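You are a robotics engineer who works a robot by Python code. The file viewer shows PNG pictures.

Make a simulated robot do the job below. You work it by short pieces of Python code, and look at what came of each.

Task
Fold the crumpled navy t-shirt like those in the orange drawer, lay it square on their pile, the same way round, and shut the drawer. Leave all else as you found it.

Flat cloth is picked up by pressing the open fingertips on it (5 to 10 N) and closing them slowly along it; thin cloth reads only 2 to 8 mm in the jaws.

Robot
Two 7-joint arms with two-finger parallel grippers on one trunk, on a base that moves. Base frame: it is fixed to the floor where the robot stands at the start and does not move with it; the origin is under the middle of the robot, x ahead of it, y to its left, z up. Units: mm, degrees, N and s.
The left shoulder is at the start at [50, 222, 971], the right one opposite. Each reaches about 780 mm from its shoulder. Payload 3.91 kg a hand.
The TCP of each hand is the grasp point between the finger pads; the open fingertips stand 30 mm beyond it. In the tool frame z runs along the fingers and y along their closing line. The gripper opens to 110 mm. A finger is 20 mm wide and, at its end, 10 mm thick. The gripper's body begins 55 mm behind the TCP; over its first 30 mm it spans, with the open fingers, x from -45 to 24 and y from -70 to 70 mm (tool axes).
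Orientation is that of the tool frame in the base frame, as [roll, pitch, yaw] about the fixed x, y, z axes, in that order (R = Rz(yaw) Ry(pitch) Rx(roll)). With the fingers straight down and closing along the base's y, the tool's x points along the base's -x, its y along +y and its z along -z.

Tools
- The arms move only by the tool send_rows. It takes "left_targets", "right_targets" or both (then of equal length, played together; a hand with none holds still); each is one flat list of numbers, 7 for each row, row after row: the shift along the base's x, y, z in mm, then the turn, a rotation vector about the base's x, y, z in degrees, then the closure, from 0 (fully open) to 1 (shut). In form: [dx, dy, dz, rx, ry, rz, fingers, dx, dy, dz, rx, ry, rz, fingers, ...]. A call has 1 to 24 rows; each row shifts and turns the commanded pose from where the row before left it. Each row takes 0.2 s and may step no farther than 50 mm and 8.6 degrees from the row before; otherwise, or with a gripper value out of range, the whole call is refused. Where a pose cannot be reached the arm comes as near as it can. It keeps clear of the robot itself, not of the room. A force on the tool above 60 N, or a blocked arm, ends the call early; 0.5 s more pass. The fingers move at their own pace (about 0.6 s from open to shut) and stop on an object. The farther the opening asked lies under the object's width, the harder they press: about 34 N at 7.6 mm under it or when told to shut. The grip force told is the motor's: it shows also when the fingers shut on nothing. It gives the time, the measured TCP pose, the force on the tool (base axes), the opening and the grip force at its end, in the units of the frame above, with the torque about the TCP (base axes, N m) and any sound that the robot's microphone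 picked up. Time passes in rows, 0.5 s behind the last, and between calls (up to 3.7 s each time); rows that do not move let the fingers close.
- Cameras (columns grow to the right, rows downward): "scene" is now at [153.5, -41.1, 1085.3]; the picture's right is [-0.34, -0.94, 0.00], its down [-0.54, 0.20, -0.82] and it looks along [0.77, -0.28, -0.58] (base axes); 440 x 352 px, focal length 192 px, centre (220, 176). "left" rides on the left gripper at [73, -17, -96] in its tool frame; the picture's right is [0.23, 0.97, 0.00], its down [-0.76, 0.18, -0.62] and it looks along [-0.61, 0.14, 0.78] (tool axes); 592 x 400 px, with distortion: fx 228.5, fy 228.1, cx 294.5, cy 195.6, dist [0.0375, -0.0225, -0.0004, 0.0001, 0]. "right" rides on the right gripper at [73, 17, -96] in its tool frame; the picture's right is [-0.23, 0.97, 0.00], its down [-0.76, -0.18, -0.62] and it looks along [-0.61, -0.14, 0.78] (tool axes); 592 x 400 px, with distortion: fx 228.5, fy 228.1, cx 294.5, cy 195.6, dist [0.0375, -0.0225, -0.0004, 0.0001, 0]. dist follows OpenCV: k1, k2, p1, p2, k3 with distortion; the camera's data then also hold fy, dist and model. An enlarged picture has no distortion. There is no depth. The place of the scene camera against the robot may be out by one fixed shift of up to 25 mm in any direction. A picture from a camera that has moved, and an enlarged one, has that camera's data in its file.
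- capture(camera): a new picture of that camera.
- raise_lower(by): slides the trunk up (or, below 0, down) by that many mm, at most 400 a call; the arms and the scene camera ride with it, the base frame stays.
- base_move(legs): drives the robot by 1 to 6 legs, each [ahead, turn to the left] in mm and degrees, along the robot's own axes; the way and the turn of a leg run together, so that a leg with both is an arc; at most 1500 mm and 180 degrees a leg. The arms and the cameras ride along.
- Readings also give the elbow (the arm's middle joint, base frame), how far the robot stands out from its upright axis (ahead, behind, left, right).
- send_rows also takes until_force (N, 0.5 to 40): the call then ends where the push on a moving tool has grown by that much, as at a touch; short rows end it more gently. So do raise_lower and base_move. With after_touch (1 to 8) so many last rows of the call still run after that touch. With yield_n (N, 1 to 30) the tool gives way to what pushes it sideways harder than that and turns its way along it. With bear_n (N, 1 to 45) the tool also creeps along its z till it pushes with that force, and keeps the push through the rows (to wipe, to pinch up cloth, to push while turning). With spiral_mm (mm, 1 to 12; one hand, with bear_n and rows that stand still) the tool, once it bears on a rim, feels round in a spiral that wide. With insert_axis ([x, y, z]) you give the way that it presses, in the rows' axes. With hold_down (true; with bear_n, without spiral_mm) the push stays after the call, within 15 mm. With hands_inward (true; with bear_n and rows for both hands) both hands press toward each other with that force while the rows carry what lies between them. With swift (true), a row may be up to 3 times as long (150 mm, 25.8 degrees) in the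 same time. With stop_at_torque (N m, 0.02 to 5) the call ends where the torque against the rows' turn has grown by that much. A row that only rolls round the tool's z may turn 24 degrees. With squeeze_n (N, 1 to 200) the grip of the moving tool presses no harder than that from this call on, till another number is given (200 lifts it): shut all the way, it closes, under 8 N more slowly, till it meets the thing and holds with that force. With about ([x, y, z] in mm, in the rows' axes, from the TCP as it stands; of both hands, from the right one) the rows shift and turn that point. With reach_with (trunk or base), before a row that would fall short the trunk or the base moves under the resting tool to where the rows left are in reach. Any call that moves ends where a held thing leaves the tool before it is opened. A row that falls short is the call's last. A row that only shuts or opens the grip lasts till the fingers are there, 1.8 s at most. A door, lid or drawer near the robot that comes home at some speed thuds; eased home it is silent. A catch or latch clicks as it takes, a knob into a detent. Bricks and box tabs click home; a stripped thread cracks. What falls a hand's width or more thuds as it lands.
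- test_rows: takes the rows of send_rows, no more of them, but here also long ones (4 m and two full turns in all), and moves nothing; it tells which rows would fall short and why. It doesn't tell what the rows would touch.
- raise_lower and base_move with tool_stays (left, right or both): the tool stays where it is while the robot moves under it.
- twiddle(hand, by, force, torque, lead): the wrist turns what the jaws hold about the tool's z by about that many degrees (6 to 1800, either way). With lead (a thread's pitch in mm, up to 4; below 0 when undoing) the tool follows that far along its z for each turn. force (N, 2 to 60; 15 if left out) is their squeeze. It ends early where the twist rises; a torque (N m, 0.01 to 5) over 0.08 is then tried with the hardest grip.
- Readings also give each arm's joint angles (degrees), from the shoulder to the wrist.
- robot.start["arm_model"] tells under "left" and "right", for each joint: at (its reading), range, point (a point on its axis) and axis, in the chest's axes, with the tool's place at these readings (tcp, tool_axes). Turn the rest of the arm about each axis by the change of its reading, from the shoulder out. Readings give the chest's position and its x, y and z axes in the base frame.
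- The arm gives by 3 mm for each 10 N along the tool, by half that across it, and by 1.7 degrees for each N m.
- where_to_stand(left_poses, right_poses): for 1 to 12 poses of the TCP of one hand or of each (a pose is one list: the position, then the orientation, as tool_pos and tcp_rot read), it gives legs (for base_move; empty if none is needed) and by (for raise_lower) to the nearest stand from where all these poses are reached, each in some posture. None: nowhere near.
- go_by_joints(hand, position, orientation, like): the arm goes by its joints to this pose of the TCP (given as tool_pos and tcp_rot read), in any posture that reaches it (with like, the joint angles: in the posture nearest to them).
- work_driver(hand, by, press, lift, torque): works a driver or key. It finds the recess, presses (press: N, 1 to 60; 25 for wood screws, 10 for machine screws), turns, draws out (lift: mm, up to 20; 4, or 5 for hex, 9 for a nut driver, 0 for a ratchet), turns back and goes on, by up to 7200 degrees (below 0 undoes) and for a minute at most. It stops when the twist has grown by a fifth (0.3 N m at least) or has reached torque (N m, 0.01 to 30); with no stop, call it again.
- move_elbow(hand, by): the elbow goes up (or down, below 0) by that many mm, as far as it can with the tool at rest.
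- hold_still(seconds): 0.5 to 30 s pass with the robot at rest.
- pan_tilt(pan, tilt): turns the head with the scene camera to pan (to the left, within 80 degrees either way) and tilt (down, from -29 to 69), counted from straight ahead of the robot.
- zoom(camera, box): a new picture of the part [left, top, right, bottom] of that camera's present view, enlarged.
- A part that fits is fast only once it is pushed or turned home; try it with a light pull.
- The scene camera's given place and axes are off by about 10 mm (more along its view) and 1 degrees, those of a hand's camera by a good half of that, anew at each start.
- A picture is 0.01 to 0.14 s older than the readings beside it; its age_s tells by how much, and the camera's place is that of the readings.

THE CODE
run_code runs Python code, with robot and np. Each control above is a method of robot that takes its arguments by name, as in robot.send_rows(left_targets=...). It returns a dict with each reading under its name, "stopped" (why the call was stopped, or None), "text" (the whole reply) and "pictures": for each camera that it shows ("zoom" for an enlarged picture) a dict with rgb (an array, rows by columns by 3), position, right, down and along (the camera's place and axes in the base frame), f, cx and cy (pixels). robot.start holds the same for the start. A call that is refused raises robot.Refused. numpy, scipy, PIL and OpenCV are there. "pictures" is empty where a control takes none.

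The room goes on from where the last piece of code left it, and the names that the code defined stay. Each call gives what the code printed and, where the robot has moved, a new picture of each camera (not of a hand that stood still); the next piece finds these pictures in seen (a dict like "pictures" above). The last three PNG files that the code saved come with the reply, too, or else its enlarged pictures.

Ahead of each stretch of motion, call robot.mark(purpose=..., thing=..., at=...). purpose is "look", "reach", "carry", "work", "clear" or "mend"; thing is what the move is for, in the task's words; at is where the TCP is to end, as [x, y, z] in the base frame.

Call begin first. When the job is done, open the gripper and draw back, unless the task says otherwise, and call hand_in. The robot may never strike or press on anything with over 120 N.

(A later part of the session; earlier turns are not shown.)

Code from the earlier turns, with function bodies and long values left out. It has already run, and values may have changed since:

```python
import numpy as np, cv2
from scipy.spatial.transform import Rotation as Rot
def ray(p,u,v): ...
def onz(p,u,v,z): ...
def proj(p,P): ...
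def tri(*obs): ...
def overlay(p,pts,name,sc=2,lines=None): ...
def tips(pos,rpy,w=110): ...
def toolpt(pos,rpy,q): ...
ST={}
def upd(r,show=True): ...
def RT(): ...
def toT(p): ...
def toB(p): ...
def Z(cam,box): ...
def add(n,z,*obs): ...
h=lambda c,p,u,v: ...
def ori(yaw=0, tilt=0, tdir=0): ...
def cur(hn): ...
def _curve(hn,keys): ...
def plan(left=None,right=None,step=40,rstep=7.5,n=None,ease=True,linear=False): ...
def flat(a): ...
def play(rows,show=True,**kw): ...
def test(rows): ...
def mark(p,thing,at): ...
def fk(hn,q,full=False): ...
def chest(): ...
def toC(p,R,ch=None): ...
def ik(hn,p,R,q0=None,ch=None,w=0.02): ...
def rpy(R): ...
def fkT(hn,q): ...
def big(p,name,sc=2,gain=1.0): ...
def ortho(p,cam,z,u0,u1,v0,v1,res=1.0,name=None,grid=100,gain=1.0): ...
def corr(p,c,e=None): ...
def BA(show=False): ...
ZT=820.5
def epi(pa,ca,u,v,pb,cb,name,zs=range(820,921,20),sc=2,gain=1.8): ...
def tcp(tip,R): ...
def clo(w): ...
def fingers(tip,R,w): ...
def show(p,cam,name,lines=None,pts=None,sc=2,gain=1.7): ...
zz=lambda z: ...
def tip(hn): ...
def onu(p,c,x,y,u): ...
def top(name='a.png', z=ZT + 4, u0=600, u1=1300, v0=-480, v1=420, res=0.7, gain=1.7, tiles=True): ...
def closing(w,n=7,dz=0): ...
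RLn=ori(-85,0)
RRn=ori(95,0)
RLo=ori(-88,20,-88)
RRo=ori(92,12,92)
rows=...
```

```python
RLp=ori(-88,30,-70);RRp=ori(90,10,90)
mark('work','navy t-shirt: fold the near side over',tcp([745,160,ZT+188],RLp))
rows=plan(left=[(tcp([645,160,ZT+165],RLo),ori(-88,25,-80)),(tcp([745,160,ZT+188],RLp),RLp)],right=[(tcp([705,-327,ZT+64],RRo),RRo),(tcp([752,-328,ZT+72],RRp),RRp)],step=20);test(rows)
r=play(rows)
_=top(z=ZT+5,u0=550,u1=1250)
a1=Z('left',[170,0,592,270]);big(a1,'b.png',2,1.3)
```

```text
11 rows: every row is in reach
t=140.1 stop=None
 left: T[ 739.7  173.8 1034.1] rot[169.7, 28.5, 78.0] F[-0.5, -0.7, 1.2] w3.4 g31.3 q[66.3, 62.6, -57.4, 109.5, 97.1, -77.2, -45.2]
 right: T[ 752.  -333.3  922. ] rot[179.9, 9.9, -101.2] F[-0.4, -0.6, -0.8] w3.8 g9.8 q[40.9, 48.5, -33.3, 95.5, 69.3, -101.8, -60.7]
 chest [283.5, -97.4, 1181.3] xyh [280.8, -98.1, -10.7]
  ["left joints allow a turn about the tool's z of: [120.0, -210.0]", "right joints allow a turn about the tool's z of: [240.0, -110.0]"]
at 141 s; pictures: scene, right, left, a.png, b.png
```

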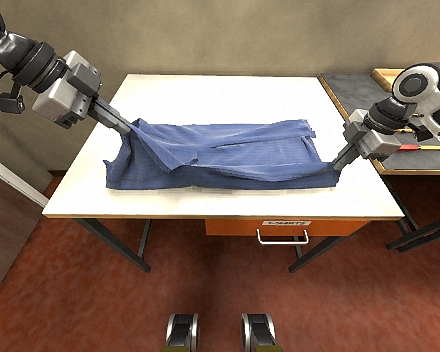

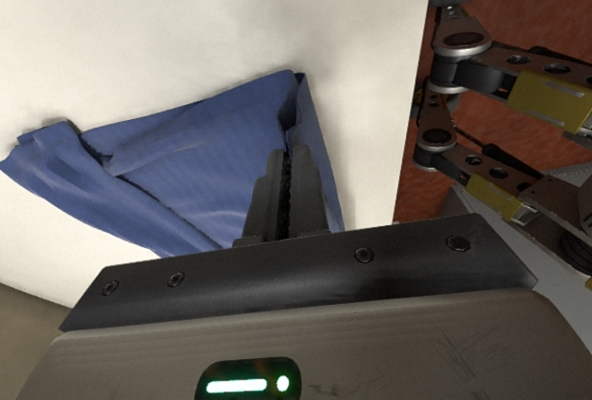

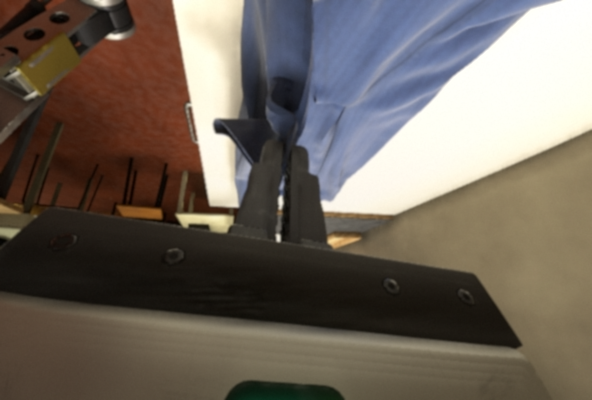

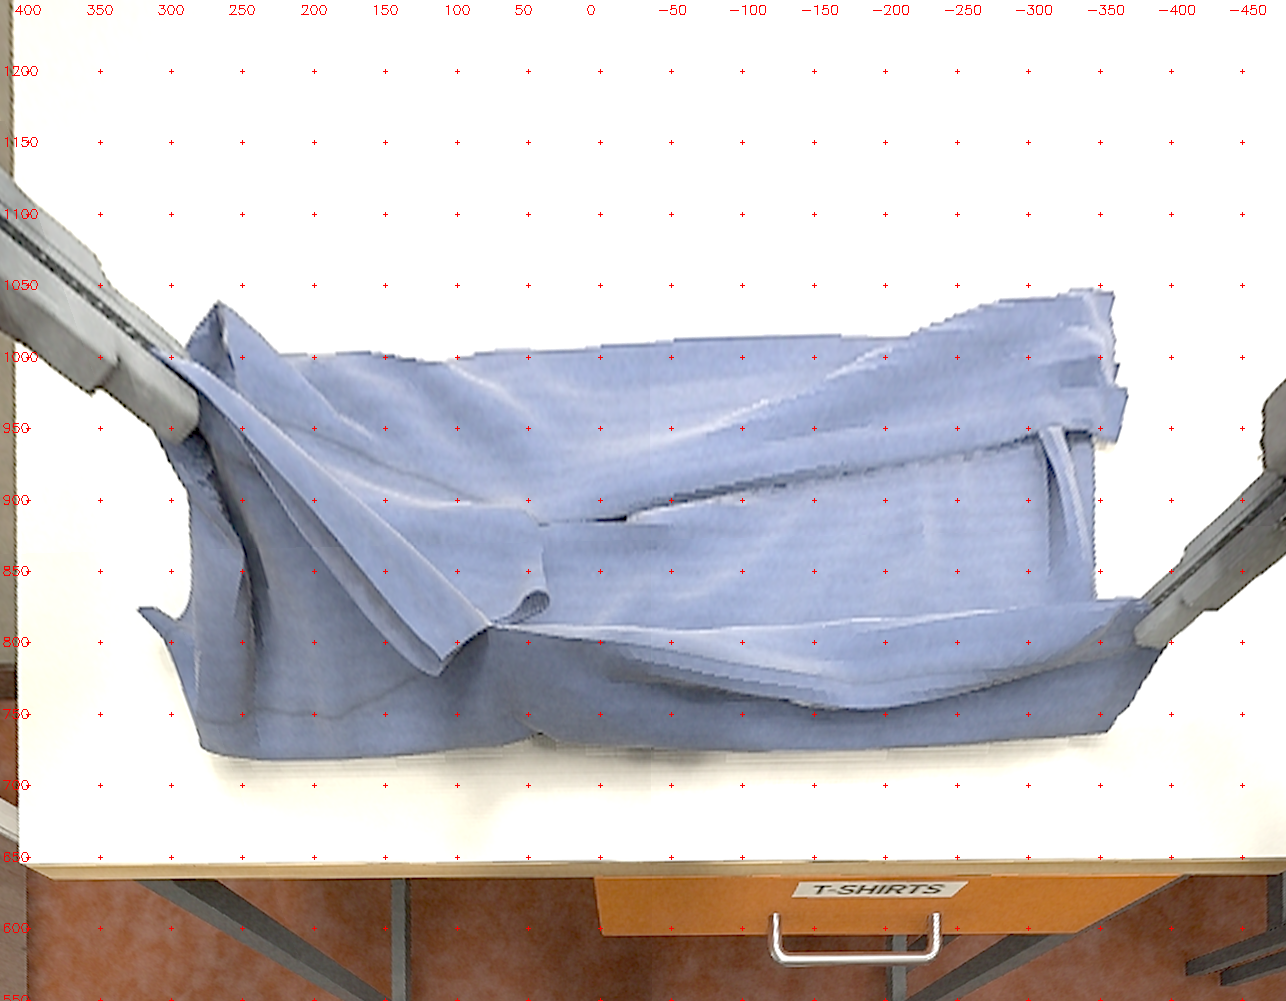

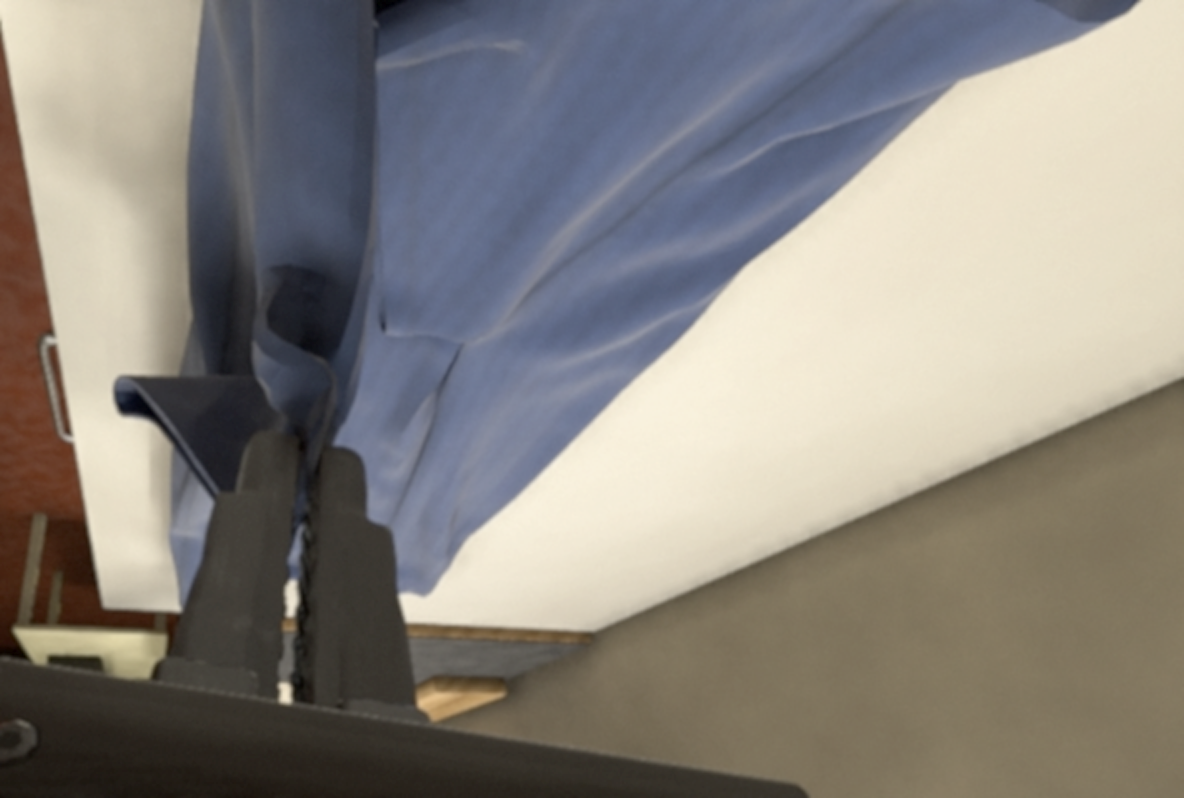

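```python
RLq=ori(-88,32,-35);RRq=ori(90,18,40)
kl=[(tcp([850,163,ZT+145],RLp),ori(-88,32,-50)),(tcp([915,165,ZT+35],RLq),RLq)];kr=[(tcp([790,-331,ZT+55],RRp),ori(90,14,60)),(tcp([815,-332,ZT+20],RRq),RRq)]
rows=plan(left=kl,right=kr,step=28);test(rows)
mark('work','navy t-shirt: fold the near side over',kl[-1][0])
r=play(rows)
_=top(z=ZT+7,u0=550,u1=1250)
```

```text
10 rows: every row is in reach
t=142.9 stop=None
 left: T[901.6 174.4 880.5] rot[153.6, 18.5, 76.6] F[-1.4, -0.5, 2.0] w3.4 g32.0 q[60.5, 39.1, -67.2, 72.6, 71.1, -54.6, -59.6]
 right: T[ 808.3 -338.   869.1] rot[-166.1, 11.6, -99.8] F[-1.0, -0.1, 1.1] w3.8 g10.0 q[36.3, 45.3, -33.3, 87.6, 60.4, -81.9, -68.5]
 chest [283.6, -97.4, 1181.0] xyh [280.8, -98.1, -10.7]
  ["left joints allow a turn about the tool's z of: [110.0, -280.0]", "right joints allow a turn about the tool's z of: [300.0, -110.0]"]
at 143 s; pictures: scene, right, left, a.png
```

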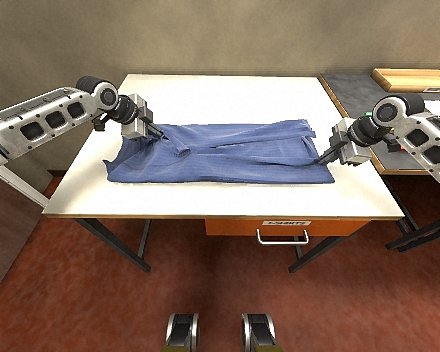

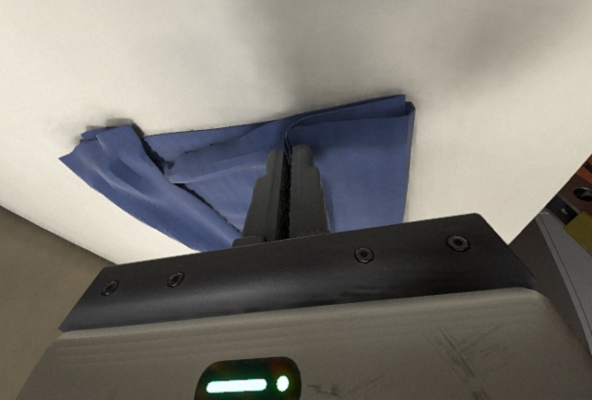

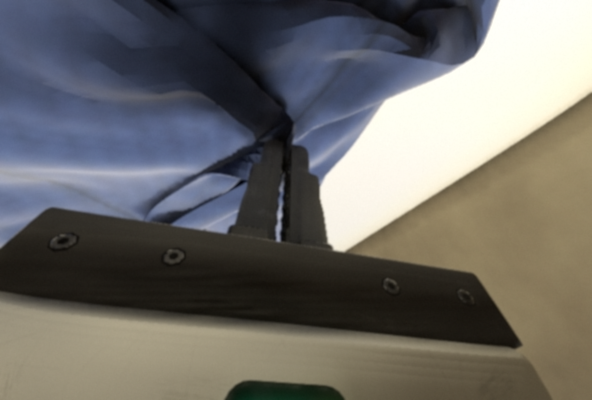

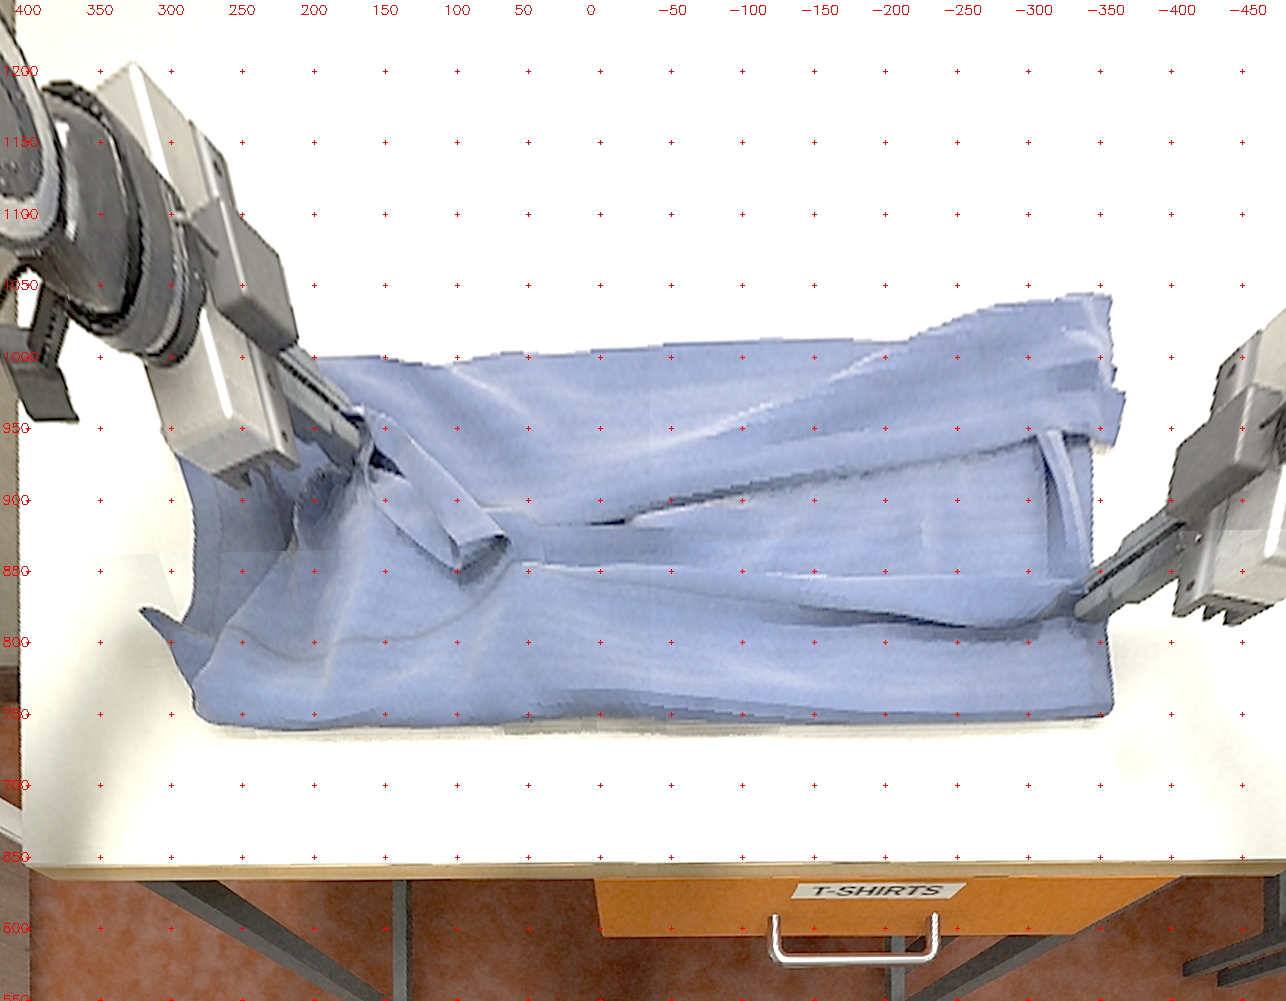

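```python
r=play(plan(left=[(tcp([916,166,ZT+24],RLq),RLq)],right=[(tcp([816,-332,ZT+14],RRq),RRq)],step=8),show=False)
pL=cur('left')[0];pR=cur('right')[0]
mark('clear','navy t-shirt',pL+[-60,60,130])
r=play({'left':np.array([[0,0,0,0,0,0,clo(24)]]),'right':np.array([[0,0,0,0,0,0,clo(26)]])},show=False)
r=play(plan(left=[(pL+[-3,12,30],RLq),([800,250,1010],ori(-60,25,-40),clo(50))],right=[(pR+[0,-12,28],RRq),([800,-380,1010],ori(60,15,60),clo(50))],step=32))
_=top(z=ZT+7,u0=550,u1=1250)
```

```text
t=147.0 stop=None
 left: T[ 799.2  249.5 1010. ] rot[170.6, 23.5, 107.0] F[-2.4, -2.0, 0.6] w50.4 g0.0 q[66.5, 62.6, -59.4, 99.7, 83.7, -75.9, -26.8]
 right: T[ 799.9 -380.1 1010.6] rot[-179.9, 14.5, -131.3] F[-0.6, 0.0, -2.1] w50.8 g0.1 q[53.4, 49.9, -30.0, 85.8, 72.3, -104.8, -38.9]
 chest [283.4, -97.4, 1181.6] xyh [280.8, -98.1, -10.7]
  ["left joints allow a turn about the tool's z of: [140.0, -200.0]", "right joints allow a turn about the tool's z of: [210.0, -130.0]"]
at 147 s; pictures: scene, right, left, a.png
```

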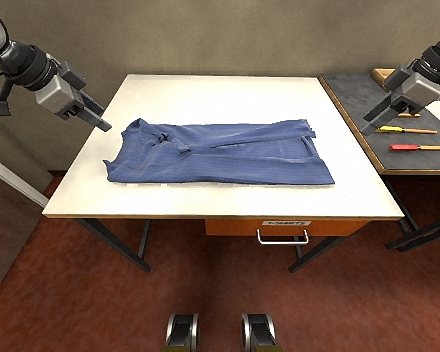

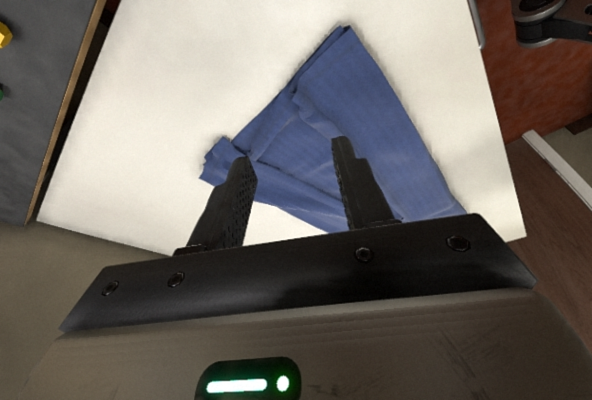

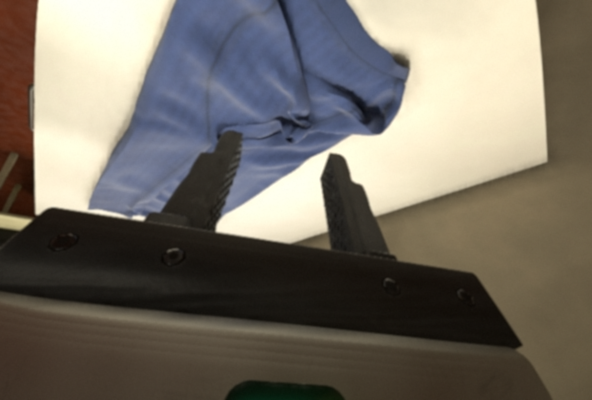

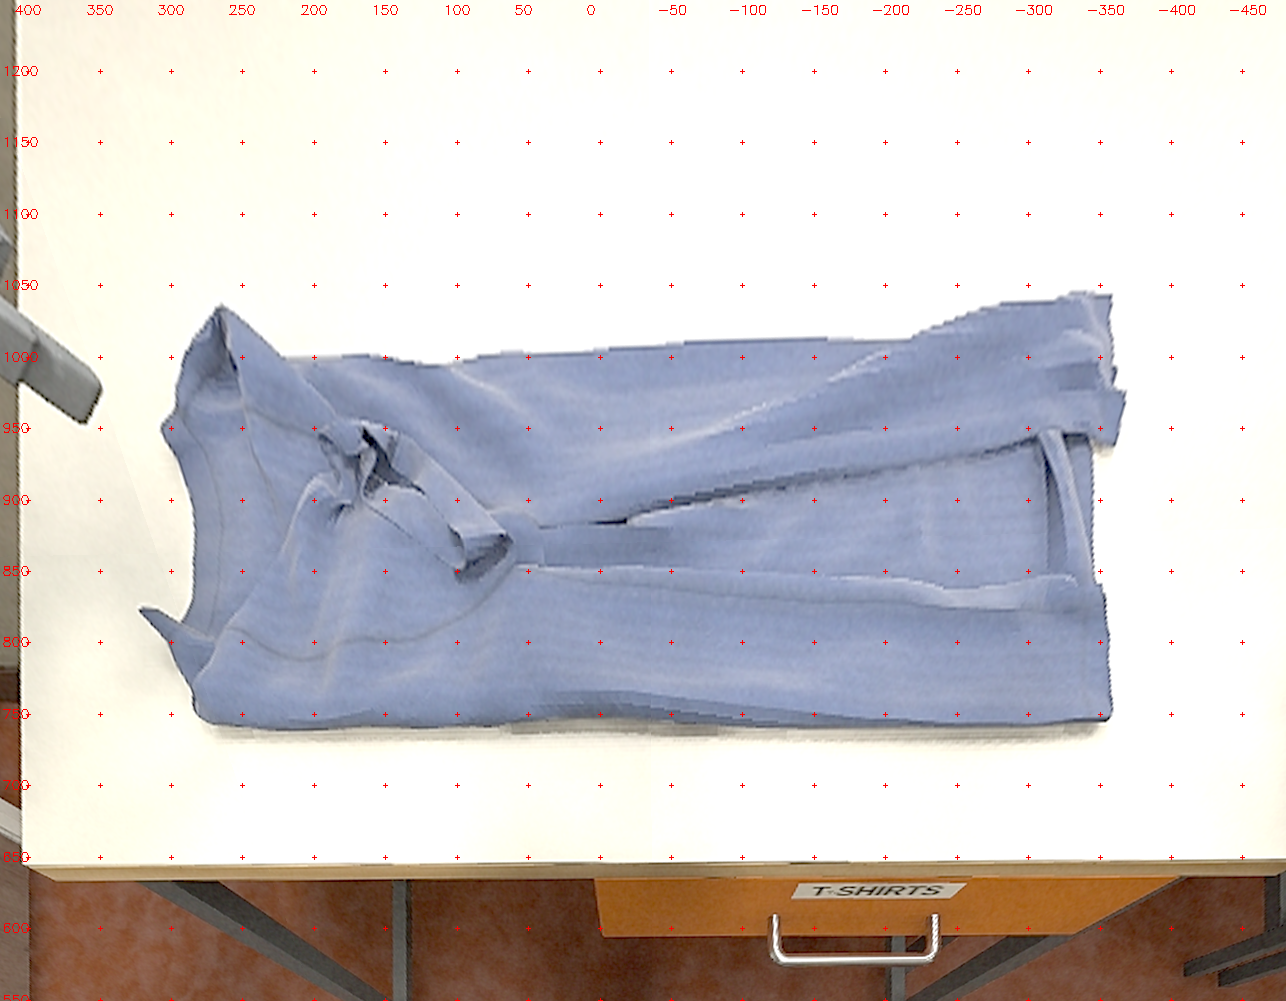

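```python
a1=Z('left',[190,0,430,162]);big(a1,'a.png',2,1.7);s1=Z('scene',[100,110,200,190]);big(s1,'b.png',3,1.9);a2=Z('right',[170,10,430,190]);big(a2,'c.png',2,1.7)
```

```text
at 147 s; pictures: a.png, b.png, c.png
```

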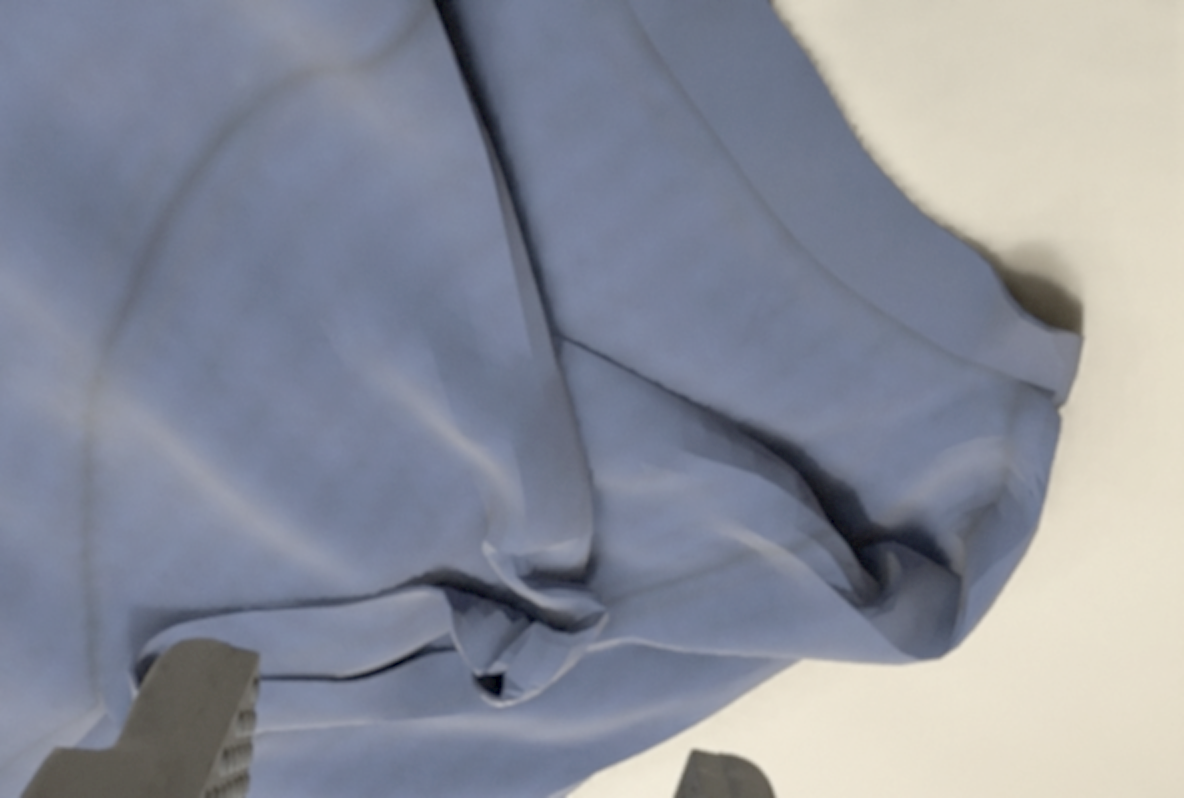

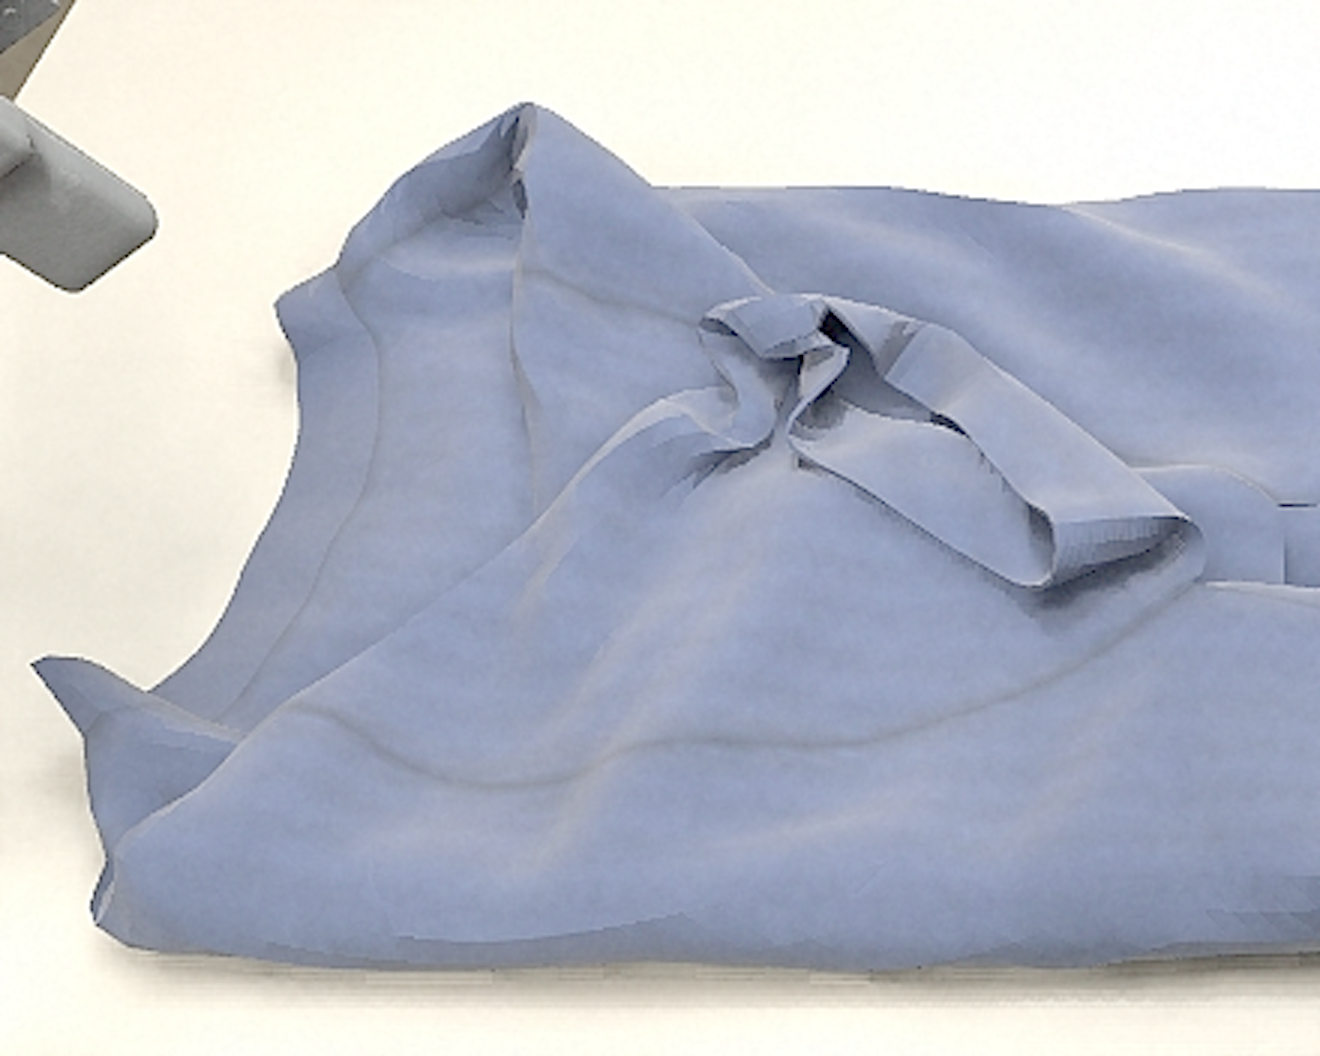

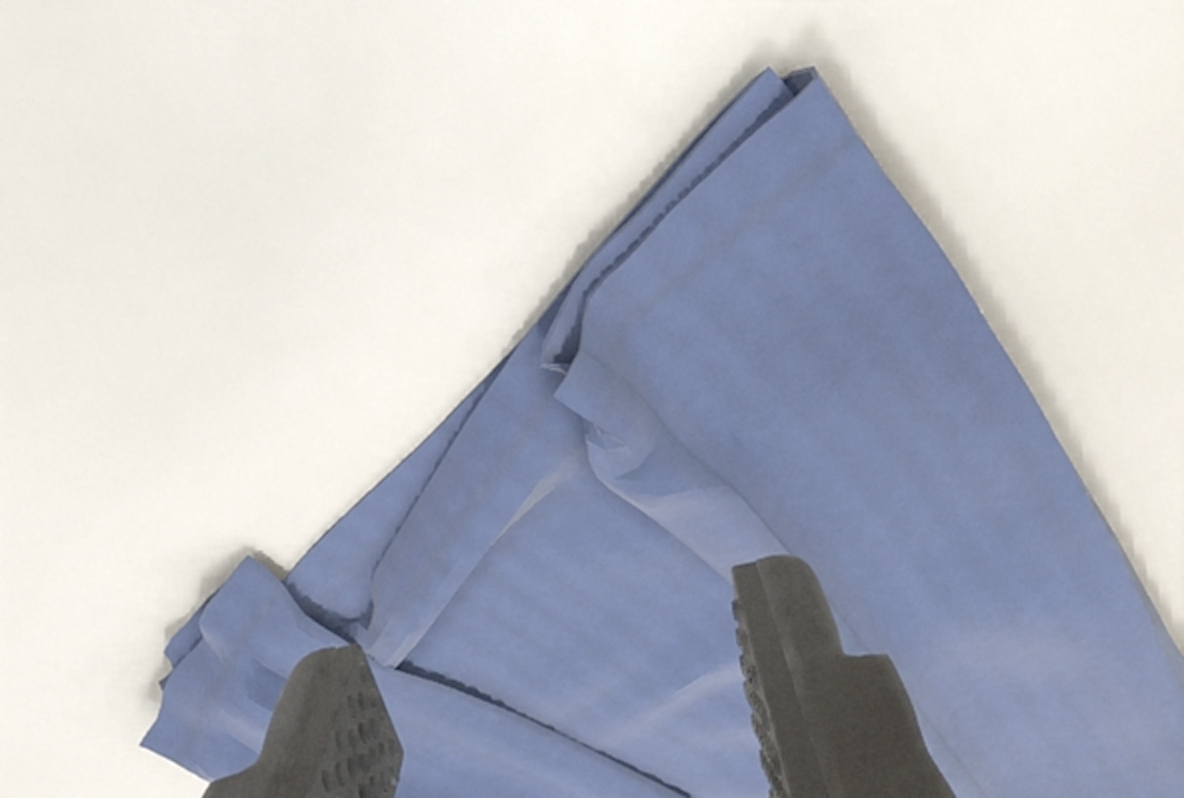

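```python
def T3(*o):
    X,e=tri(*[(corr(p,c),u,v) for p,c,u,v in o]);return toT(X),e
print('bunch',T3((s1,'head',825/3,305/3),(a1,'left',490/2,690/2)))
print('shoulder loop',T3((s1,'head',527/3,103/3),(a1,'left',945/2,657/2)))
print('collar far',T3((s1,'head',277/3,300/3),(a1,'left',1083/2,335/2)))
print('underarm',T3((s1,'head',1203/3,582/3),(a1,'left',102/2,708/2)))
print('cross',T3((s1,'head',537/3,520/3),(a1,'left',560/2,338/2)))
print('earL',T3((s1,'head',793/3,440/3),(a1,'left',443/2,590/2)))
print('earC',T3((s1,'head',1035/3,588/3),(a1,'left',150/2,640/2)))
s3=Z('scene',[275,110,365,190]);big(s3,'b.png',3,1.9)
epi(s1,'head',np.array([1035,1052,1190,900,900])/3,np.array([588,520,518,640,520])/3,a1,'left','a.png',zs=range(820,871,10))
```

```text
bunch (array([905. , 150.1, 864.6]), [2.1, 2.1])
shoulder loop (array([985.5, 241.2, 864.4]), [0.0, 0.0])
collar far (array([942.3, 301.9, 836.4]), [1.3, 1.3])
underarm (array([836.9,  55.3, 846.1]), [0.3, 0.3])
cross (array([864.3, 218.9, 831.2]), [2.8, 2.8])
earL (array([881.4, 157.1, 846. ]), [0.1, 0.1])
earC (array([832.5,  92.6, 847.9]), [0.4, 0.4])
at 147 s; pictures: b.png, a.png
```

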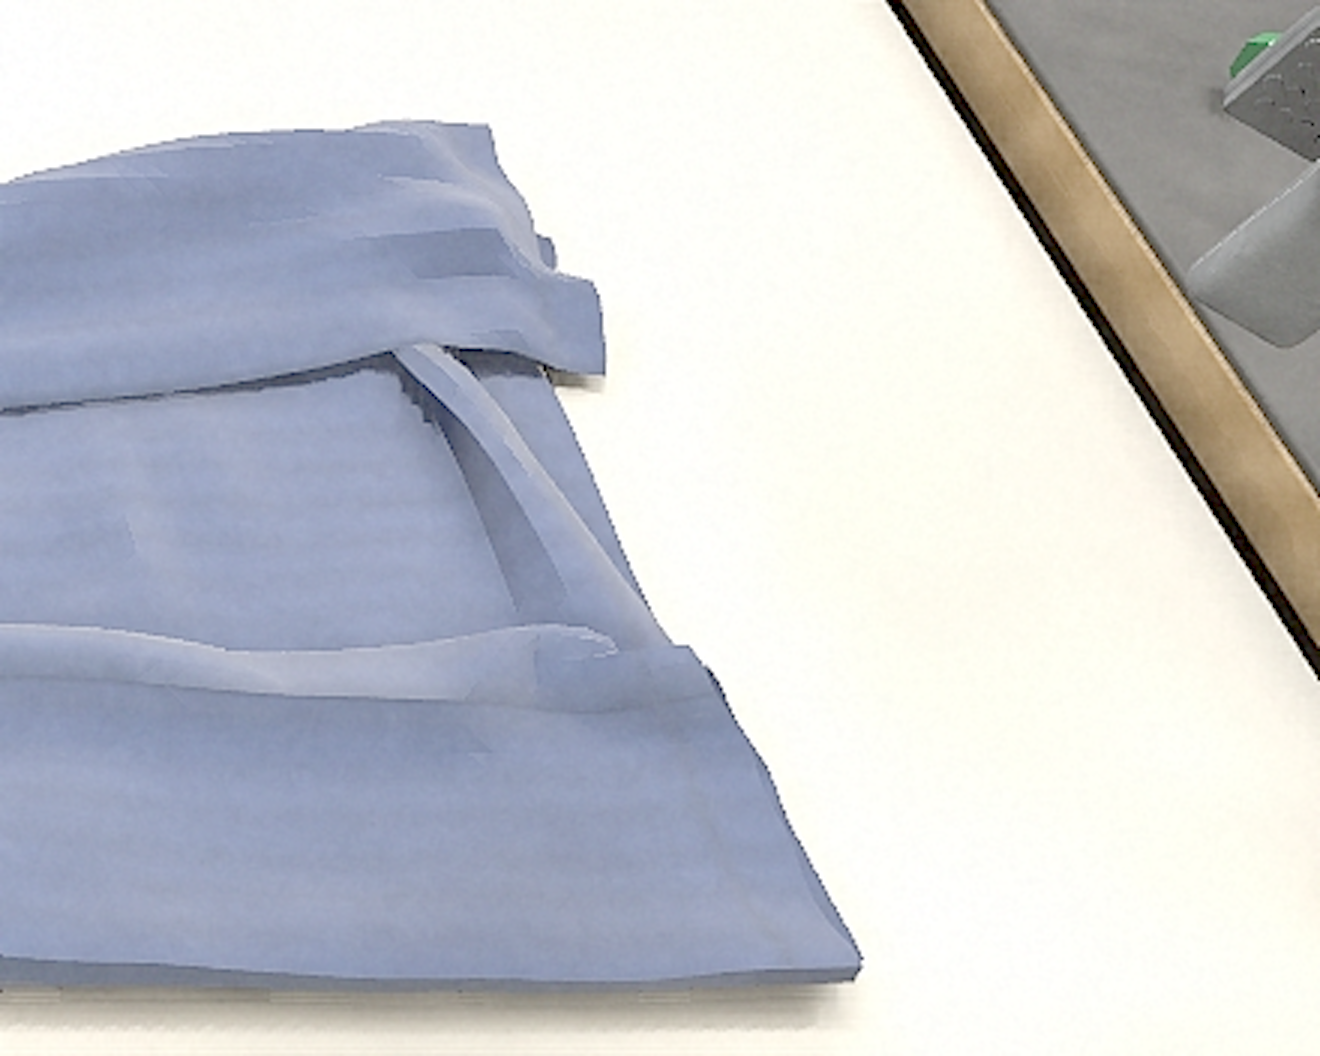

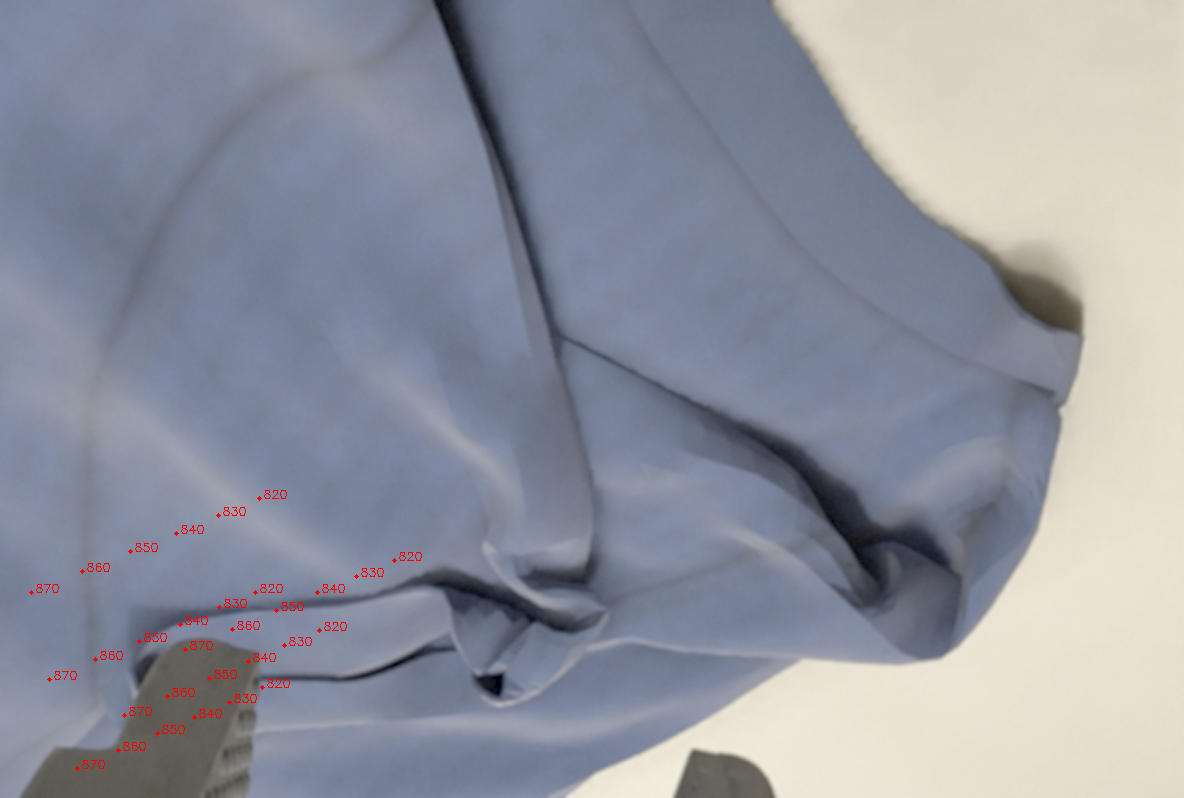

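```python
dv=np.array([np.cos(np.radians(-30)),np.sin(np.radians(-30)),0]);M=np.array([857,127,0.])
Ra_,Rb_=ori(-30,8,-30),ori(-30,24,-30)
mark('work','navy t-shirt: stroke the near cuff flat',tcp(M+dv*85+zz(850),Rb_))
r=play(plan(left=[(tcp(M-dv*30+zz(875),Ra_),Ra_,clo(52)),(tcp(M-dv*26+zz(840),Ra_),Ra_)],step=28),show=False)
a0=Z('left',[150,30,450,230]);big(a0,'c.png',2,1.7)
print(tip('left'))
```

```text
[834.8 139.3 839.4]
at 149 s; pictures: scene, left, c.png
```

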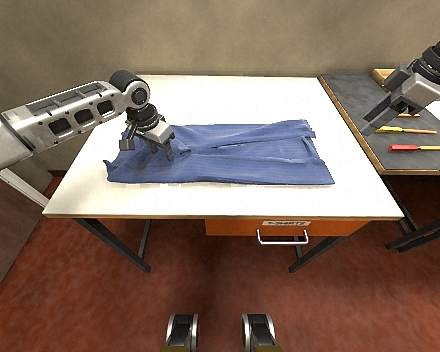

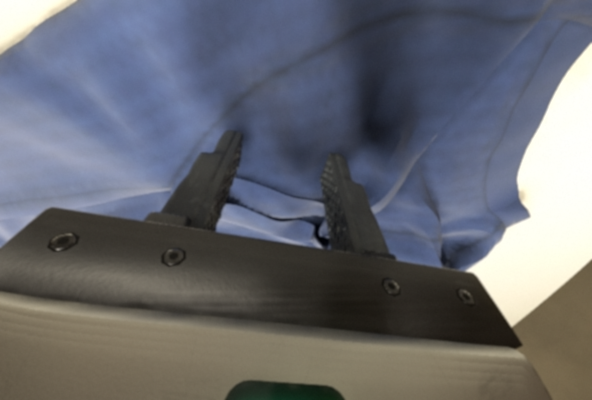

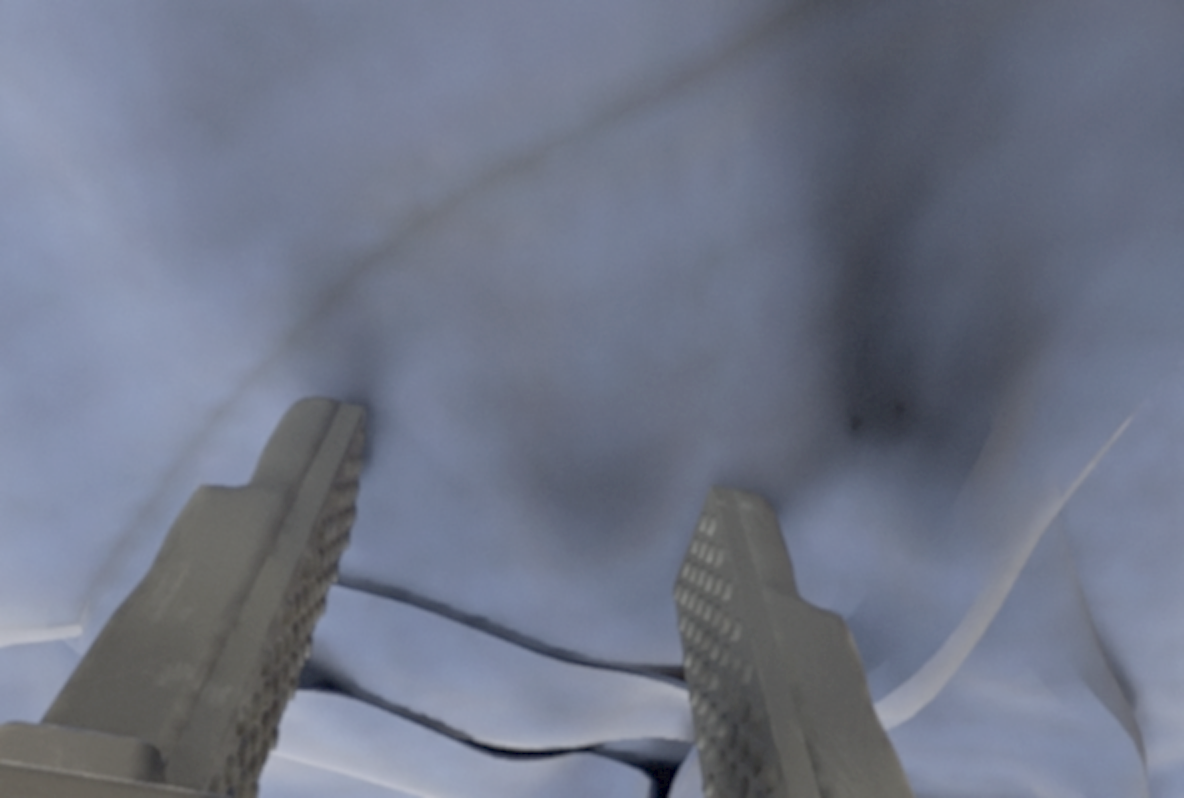

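```python
Rm=ori(-30,14,-30)
kl=[(tcp(M-dv*6+zz(838),Ra_),Ra_),(tcp(M+dv*28+zz(848),Rm),Rm),(tcp(M+dv*62+zz(846),Rb_),ori(-30,20,-30)),(tcp(M+dv*80+zz(850),Rb_),Rb_),(tcp(M+dv*80+zz(890),Rb_),Rb_),(tcp([840,20,960],Rb_),ori(-30,18,-40))]
rows=plan(left=kl,step=18);test(rows)
r=play(rows)
s1=Z('scene',[100,110,200,190]);big(s1,'b.png',3,1.9)
```

```text
17 rows: every row is in reach
t=153.1 stop=None
 left: T[829.3  26.7 987.8] rot[-177.1, 17.8, 139.3] F[1.6, -0.8, 0.5] w50.4 g0.0 q[73.5, 24.6, -68.6, 86.6, 68.2, -85.8, 26.8]
 right: T[ 800.1 -379.9 1010.5] rot[-179.8, 14.6, -131.3] F[-0.5, -0.3, -1.6] w50.8 g0.1 q[53.4, 49.9, -30.0, 85.8, 72.3, -104.8, -39.0]
 chest [283.5, -97.5, 1181.8] xyh [280.8, -98.1, -10.7]
  ["left joints allow a turn about the tool's z of: [200.0, -180.0]"]
at 153 s; pictures: scene, left, b.png
```

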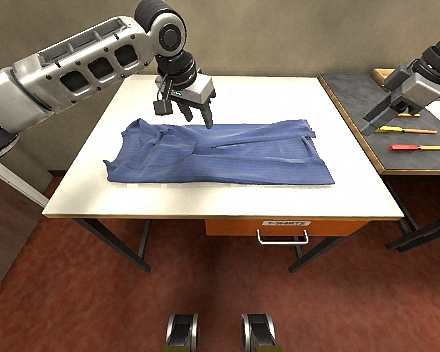

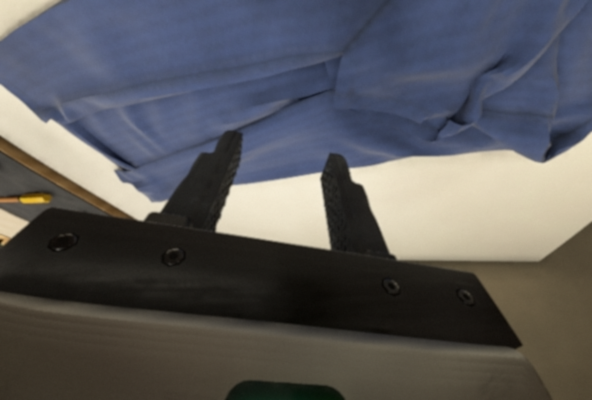

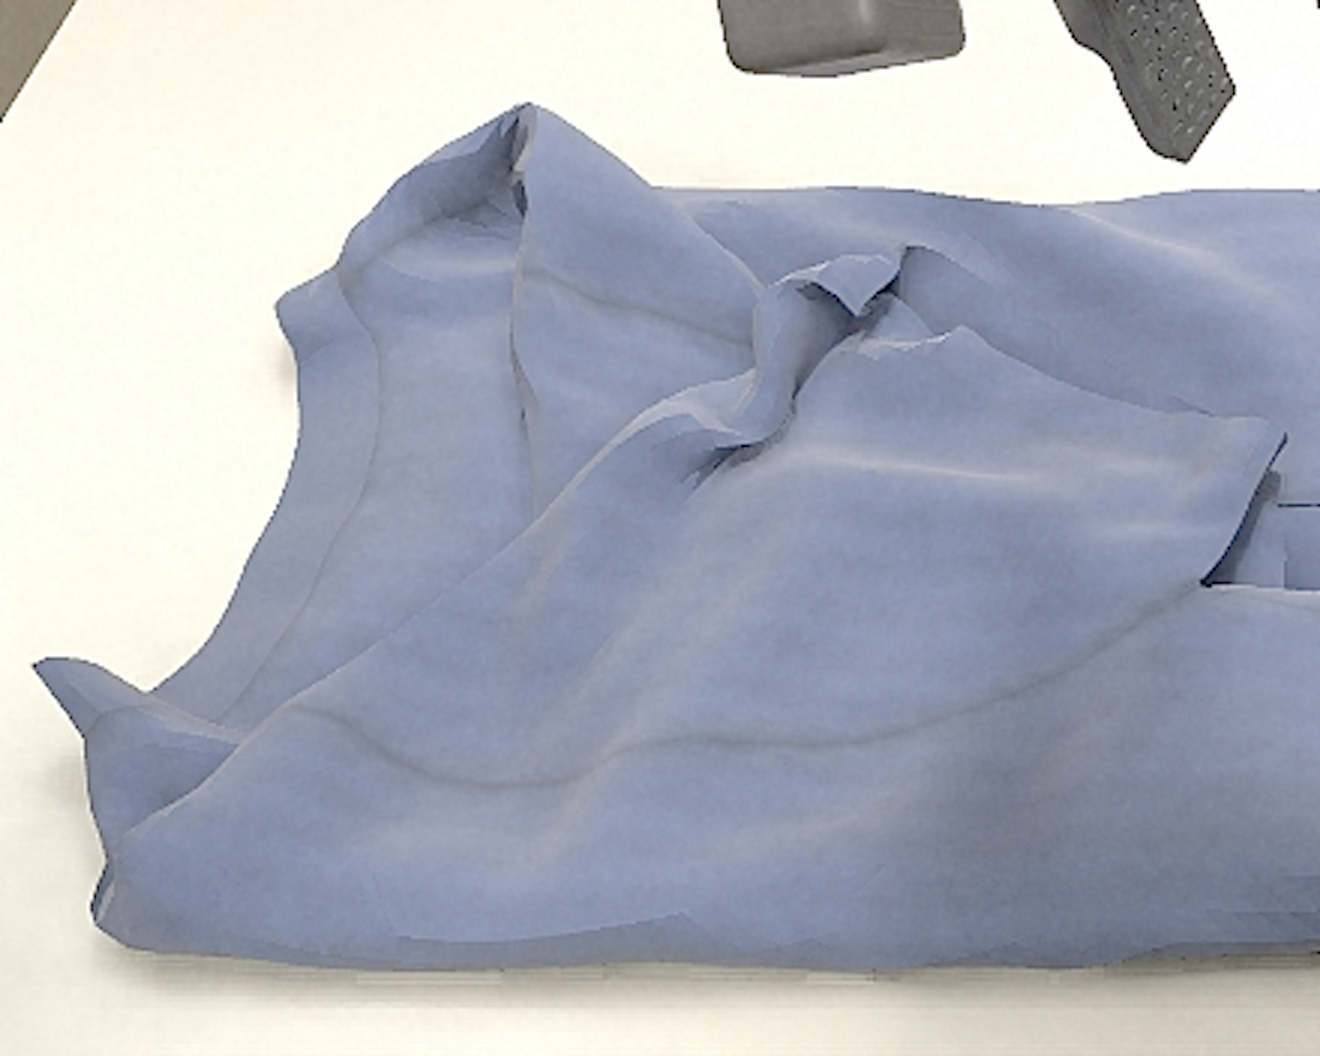

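```python
def ikS(hn,tp,R,stand,q0=None):
    # stand=(u,v,heading,chest z)
    H=Rot.from_euler('z',-stand[2],degrees=True)
    p=H.apply(tcp(tp,R)-np.array([stand[0],stand[1],stand[3]]))
    q,e=ik(hn,p,H*R,q0=q0 if q0 is not None else [55,35,-40,80,65,-85,20],ch=[0,0,0]);return q,round(e,1)
seqL=[([792,-337,ZT],ori(-12,20,-12)),([792,-230,ZT+180],ori(-5,35,-40)),([792,-20,ZT+255],ori(0,38,-40)),([792,150,ZT+200],ori(0,25,-35)),([792,250,ZT+45],ori(0,5,-20))]
seqR=[([975,-335,ZT],ori(5,8,5)),([975,-230,ZT+180],ori(5,25,40)),([975,-20,ZT+255],ori(5,42,42)),([975,150,ZT+200],ori(8,45,45)),([975,240,ZT+50],ori(10,42,48))]
for st in[(440,-40,0,1182),(440,-40,0,1130),(400,-40,0,1182)]:
    print(st)
    for hn,sq in(('left',seqL),('right',seqR)):
        q=None
        for tp,R in sq:
            q,e=ikS(hn,tp,R,st,q);print('  ',hn,q,e)
```

```text
(440, -40, 0, 1182)
   left [ 54.8 -21.  -90.   71.1  34.6 -75.1  80. ] 65.6
   left [ 64.6 -10.7 -73.3 104.7  36.8 -98.6  92. ] 0.0
   left [  61.3   21.2  -45.9  139.8   57.9 -111.1   89.7] 0.0
   left [  38.7   53.1  -20.9  141.7   74.7 -105.    64.1] 0.0
   left [ 20.8  63.5 -30.9 124.3  63.2 -92.9  44.2] 0.0
   right [ 47.7  39.8 -47.6  77.2  54.3 -85.9  19.4] 0.0
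   right [ 56.3  38.7 -37.5  97.8  64.8 -95.2  35. ] 0.0
   right [ 63.4  14.1 -44.5 100.3  49.  -89.7  55.8] 0.0
   right [ 64.7  -7.8 -58.6  77.6  36.4 -73.3  60.7] 0.0
   right [ 68.5 -21.  -89.9  44.3  51.3 -40.5  66.4] 12.6
(440, -40, 0, 1130)
   left [ 64.7 -21.  -90.   75.4  44.3 -77.7  83.3] 65.7
   left [ 76.8 -11.  -71.6 103.8  48.4 -98.6  96.6] 0.0
   left [  74.2   21.3  -44.4  135.6   70.1 -111.    94.8] 0.0
   left [  53.4   52.6  -23.2  138.7   85.3 -109.8   69. ] 0.0
   left [ 31.7  67.7 -33.7 127.   72.4 -96.8  47.3] 0.0
   right [ 52.2  41.8 -47.   81.5  57.4 -92.4  21.2] 0.0
   right [  62.9   36.8  -35.6   96.3   67.3 -102.    36.2] 0.0
   right [ 70.6  12.2 -42.4  97.4  53.  -94.4  56.5] 0.0
   right [ 70.6  -9.3 -55.4  76.8  39.9 -78.2  60.6] 0.0
   right [ 75.6 -21.  -89.8  47.2  57.2 -45.4  67.4] 6.4
(400, -40, 0, 1182)
   left [ 58.6 -21.  -90.   65.7  38.6 -70.6  76.7] 67.6
   left [ 69.4  -8.  -74.   98.7  41.5 -91.4  89.4] 0.0
   left [  67.    27.5  -51.   132.4   60.5 -100.    86.1] 0.0
   left [ 54.3  60.  -40.2 133.2  76.9 -92.5  62.5] 0.0
   left [ 41.7  64.4 -52.1 115.5  67.8 -87.1  44.2] 0.0
   right [ 54.3  33.5 -49.9  62.9  54.1 -83.6  13.6] 0.0
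   right [ 61.2  34.4 -40.1  86.2  63.5 -93.   29.6] 0.0
   right [ 66.3  12.3 -44.7  89.7  50.  -85.3  50. ] 0.0
   right [ 67.1 -10.6 -55.5  65.8  38.4 -68.6  53.3] 0.0
   right [ 69.6 -21.  -90.   38.1  58.2 -35.3  58.5] 29.8
at 153 s; pictures: none, as the robot has not moved
```

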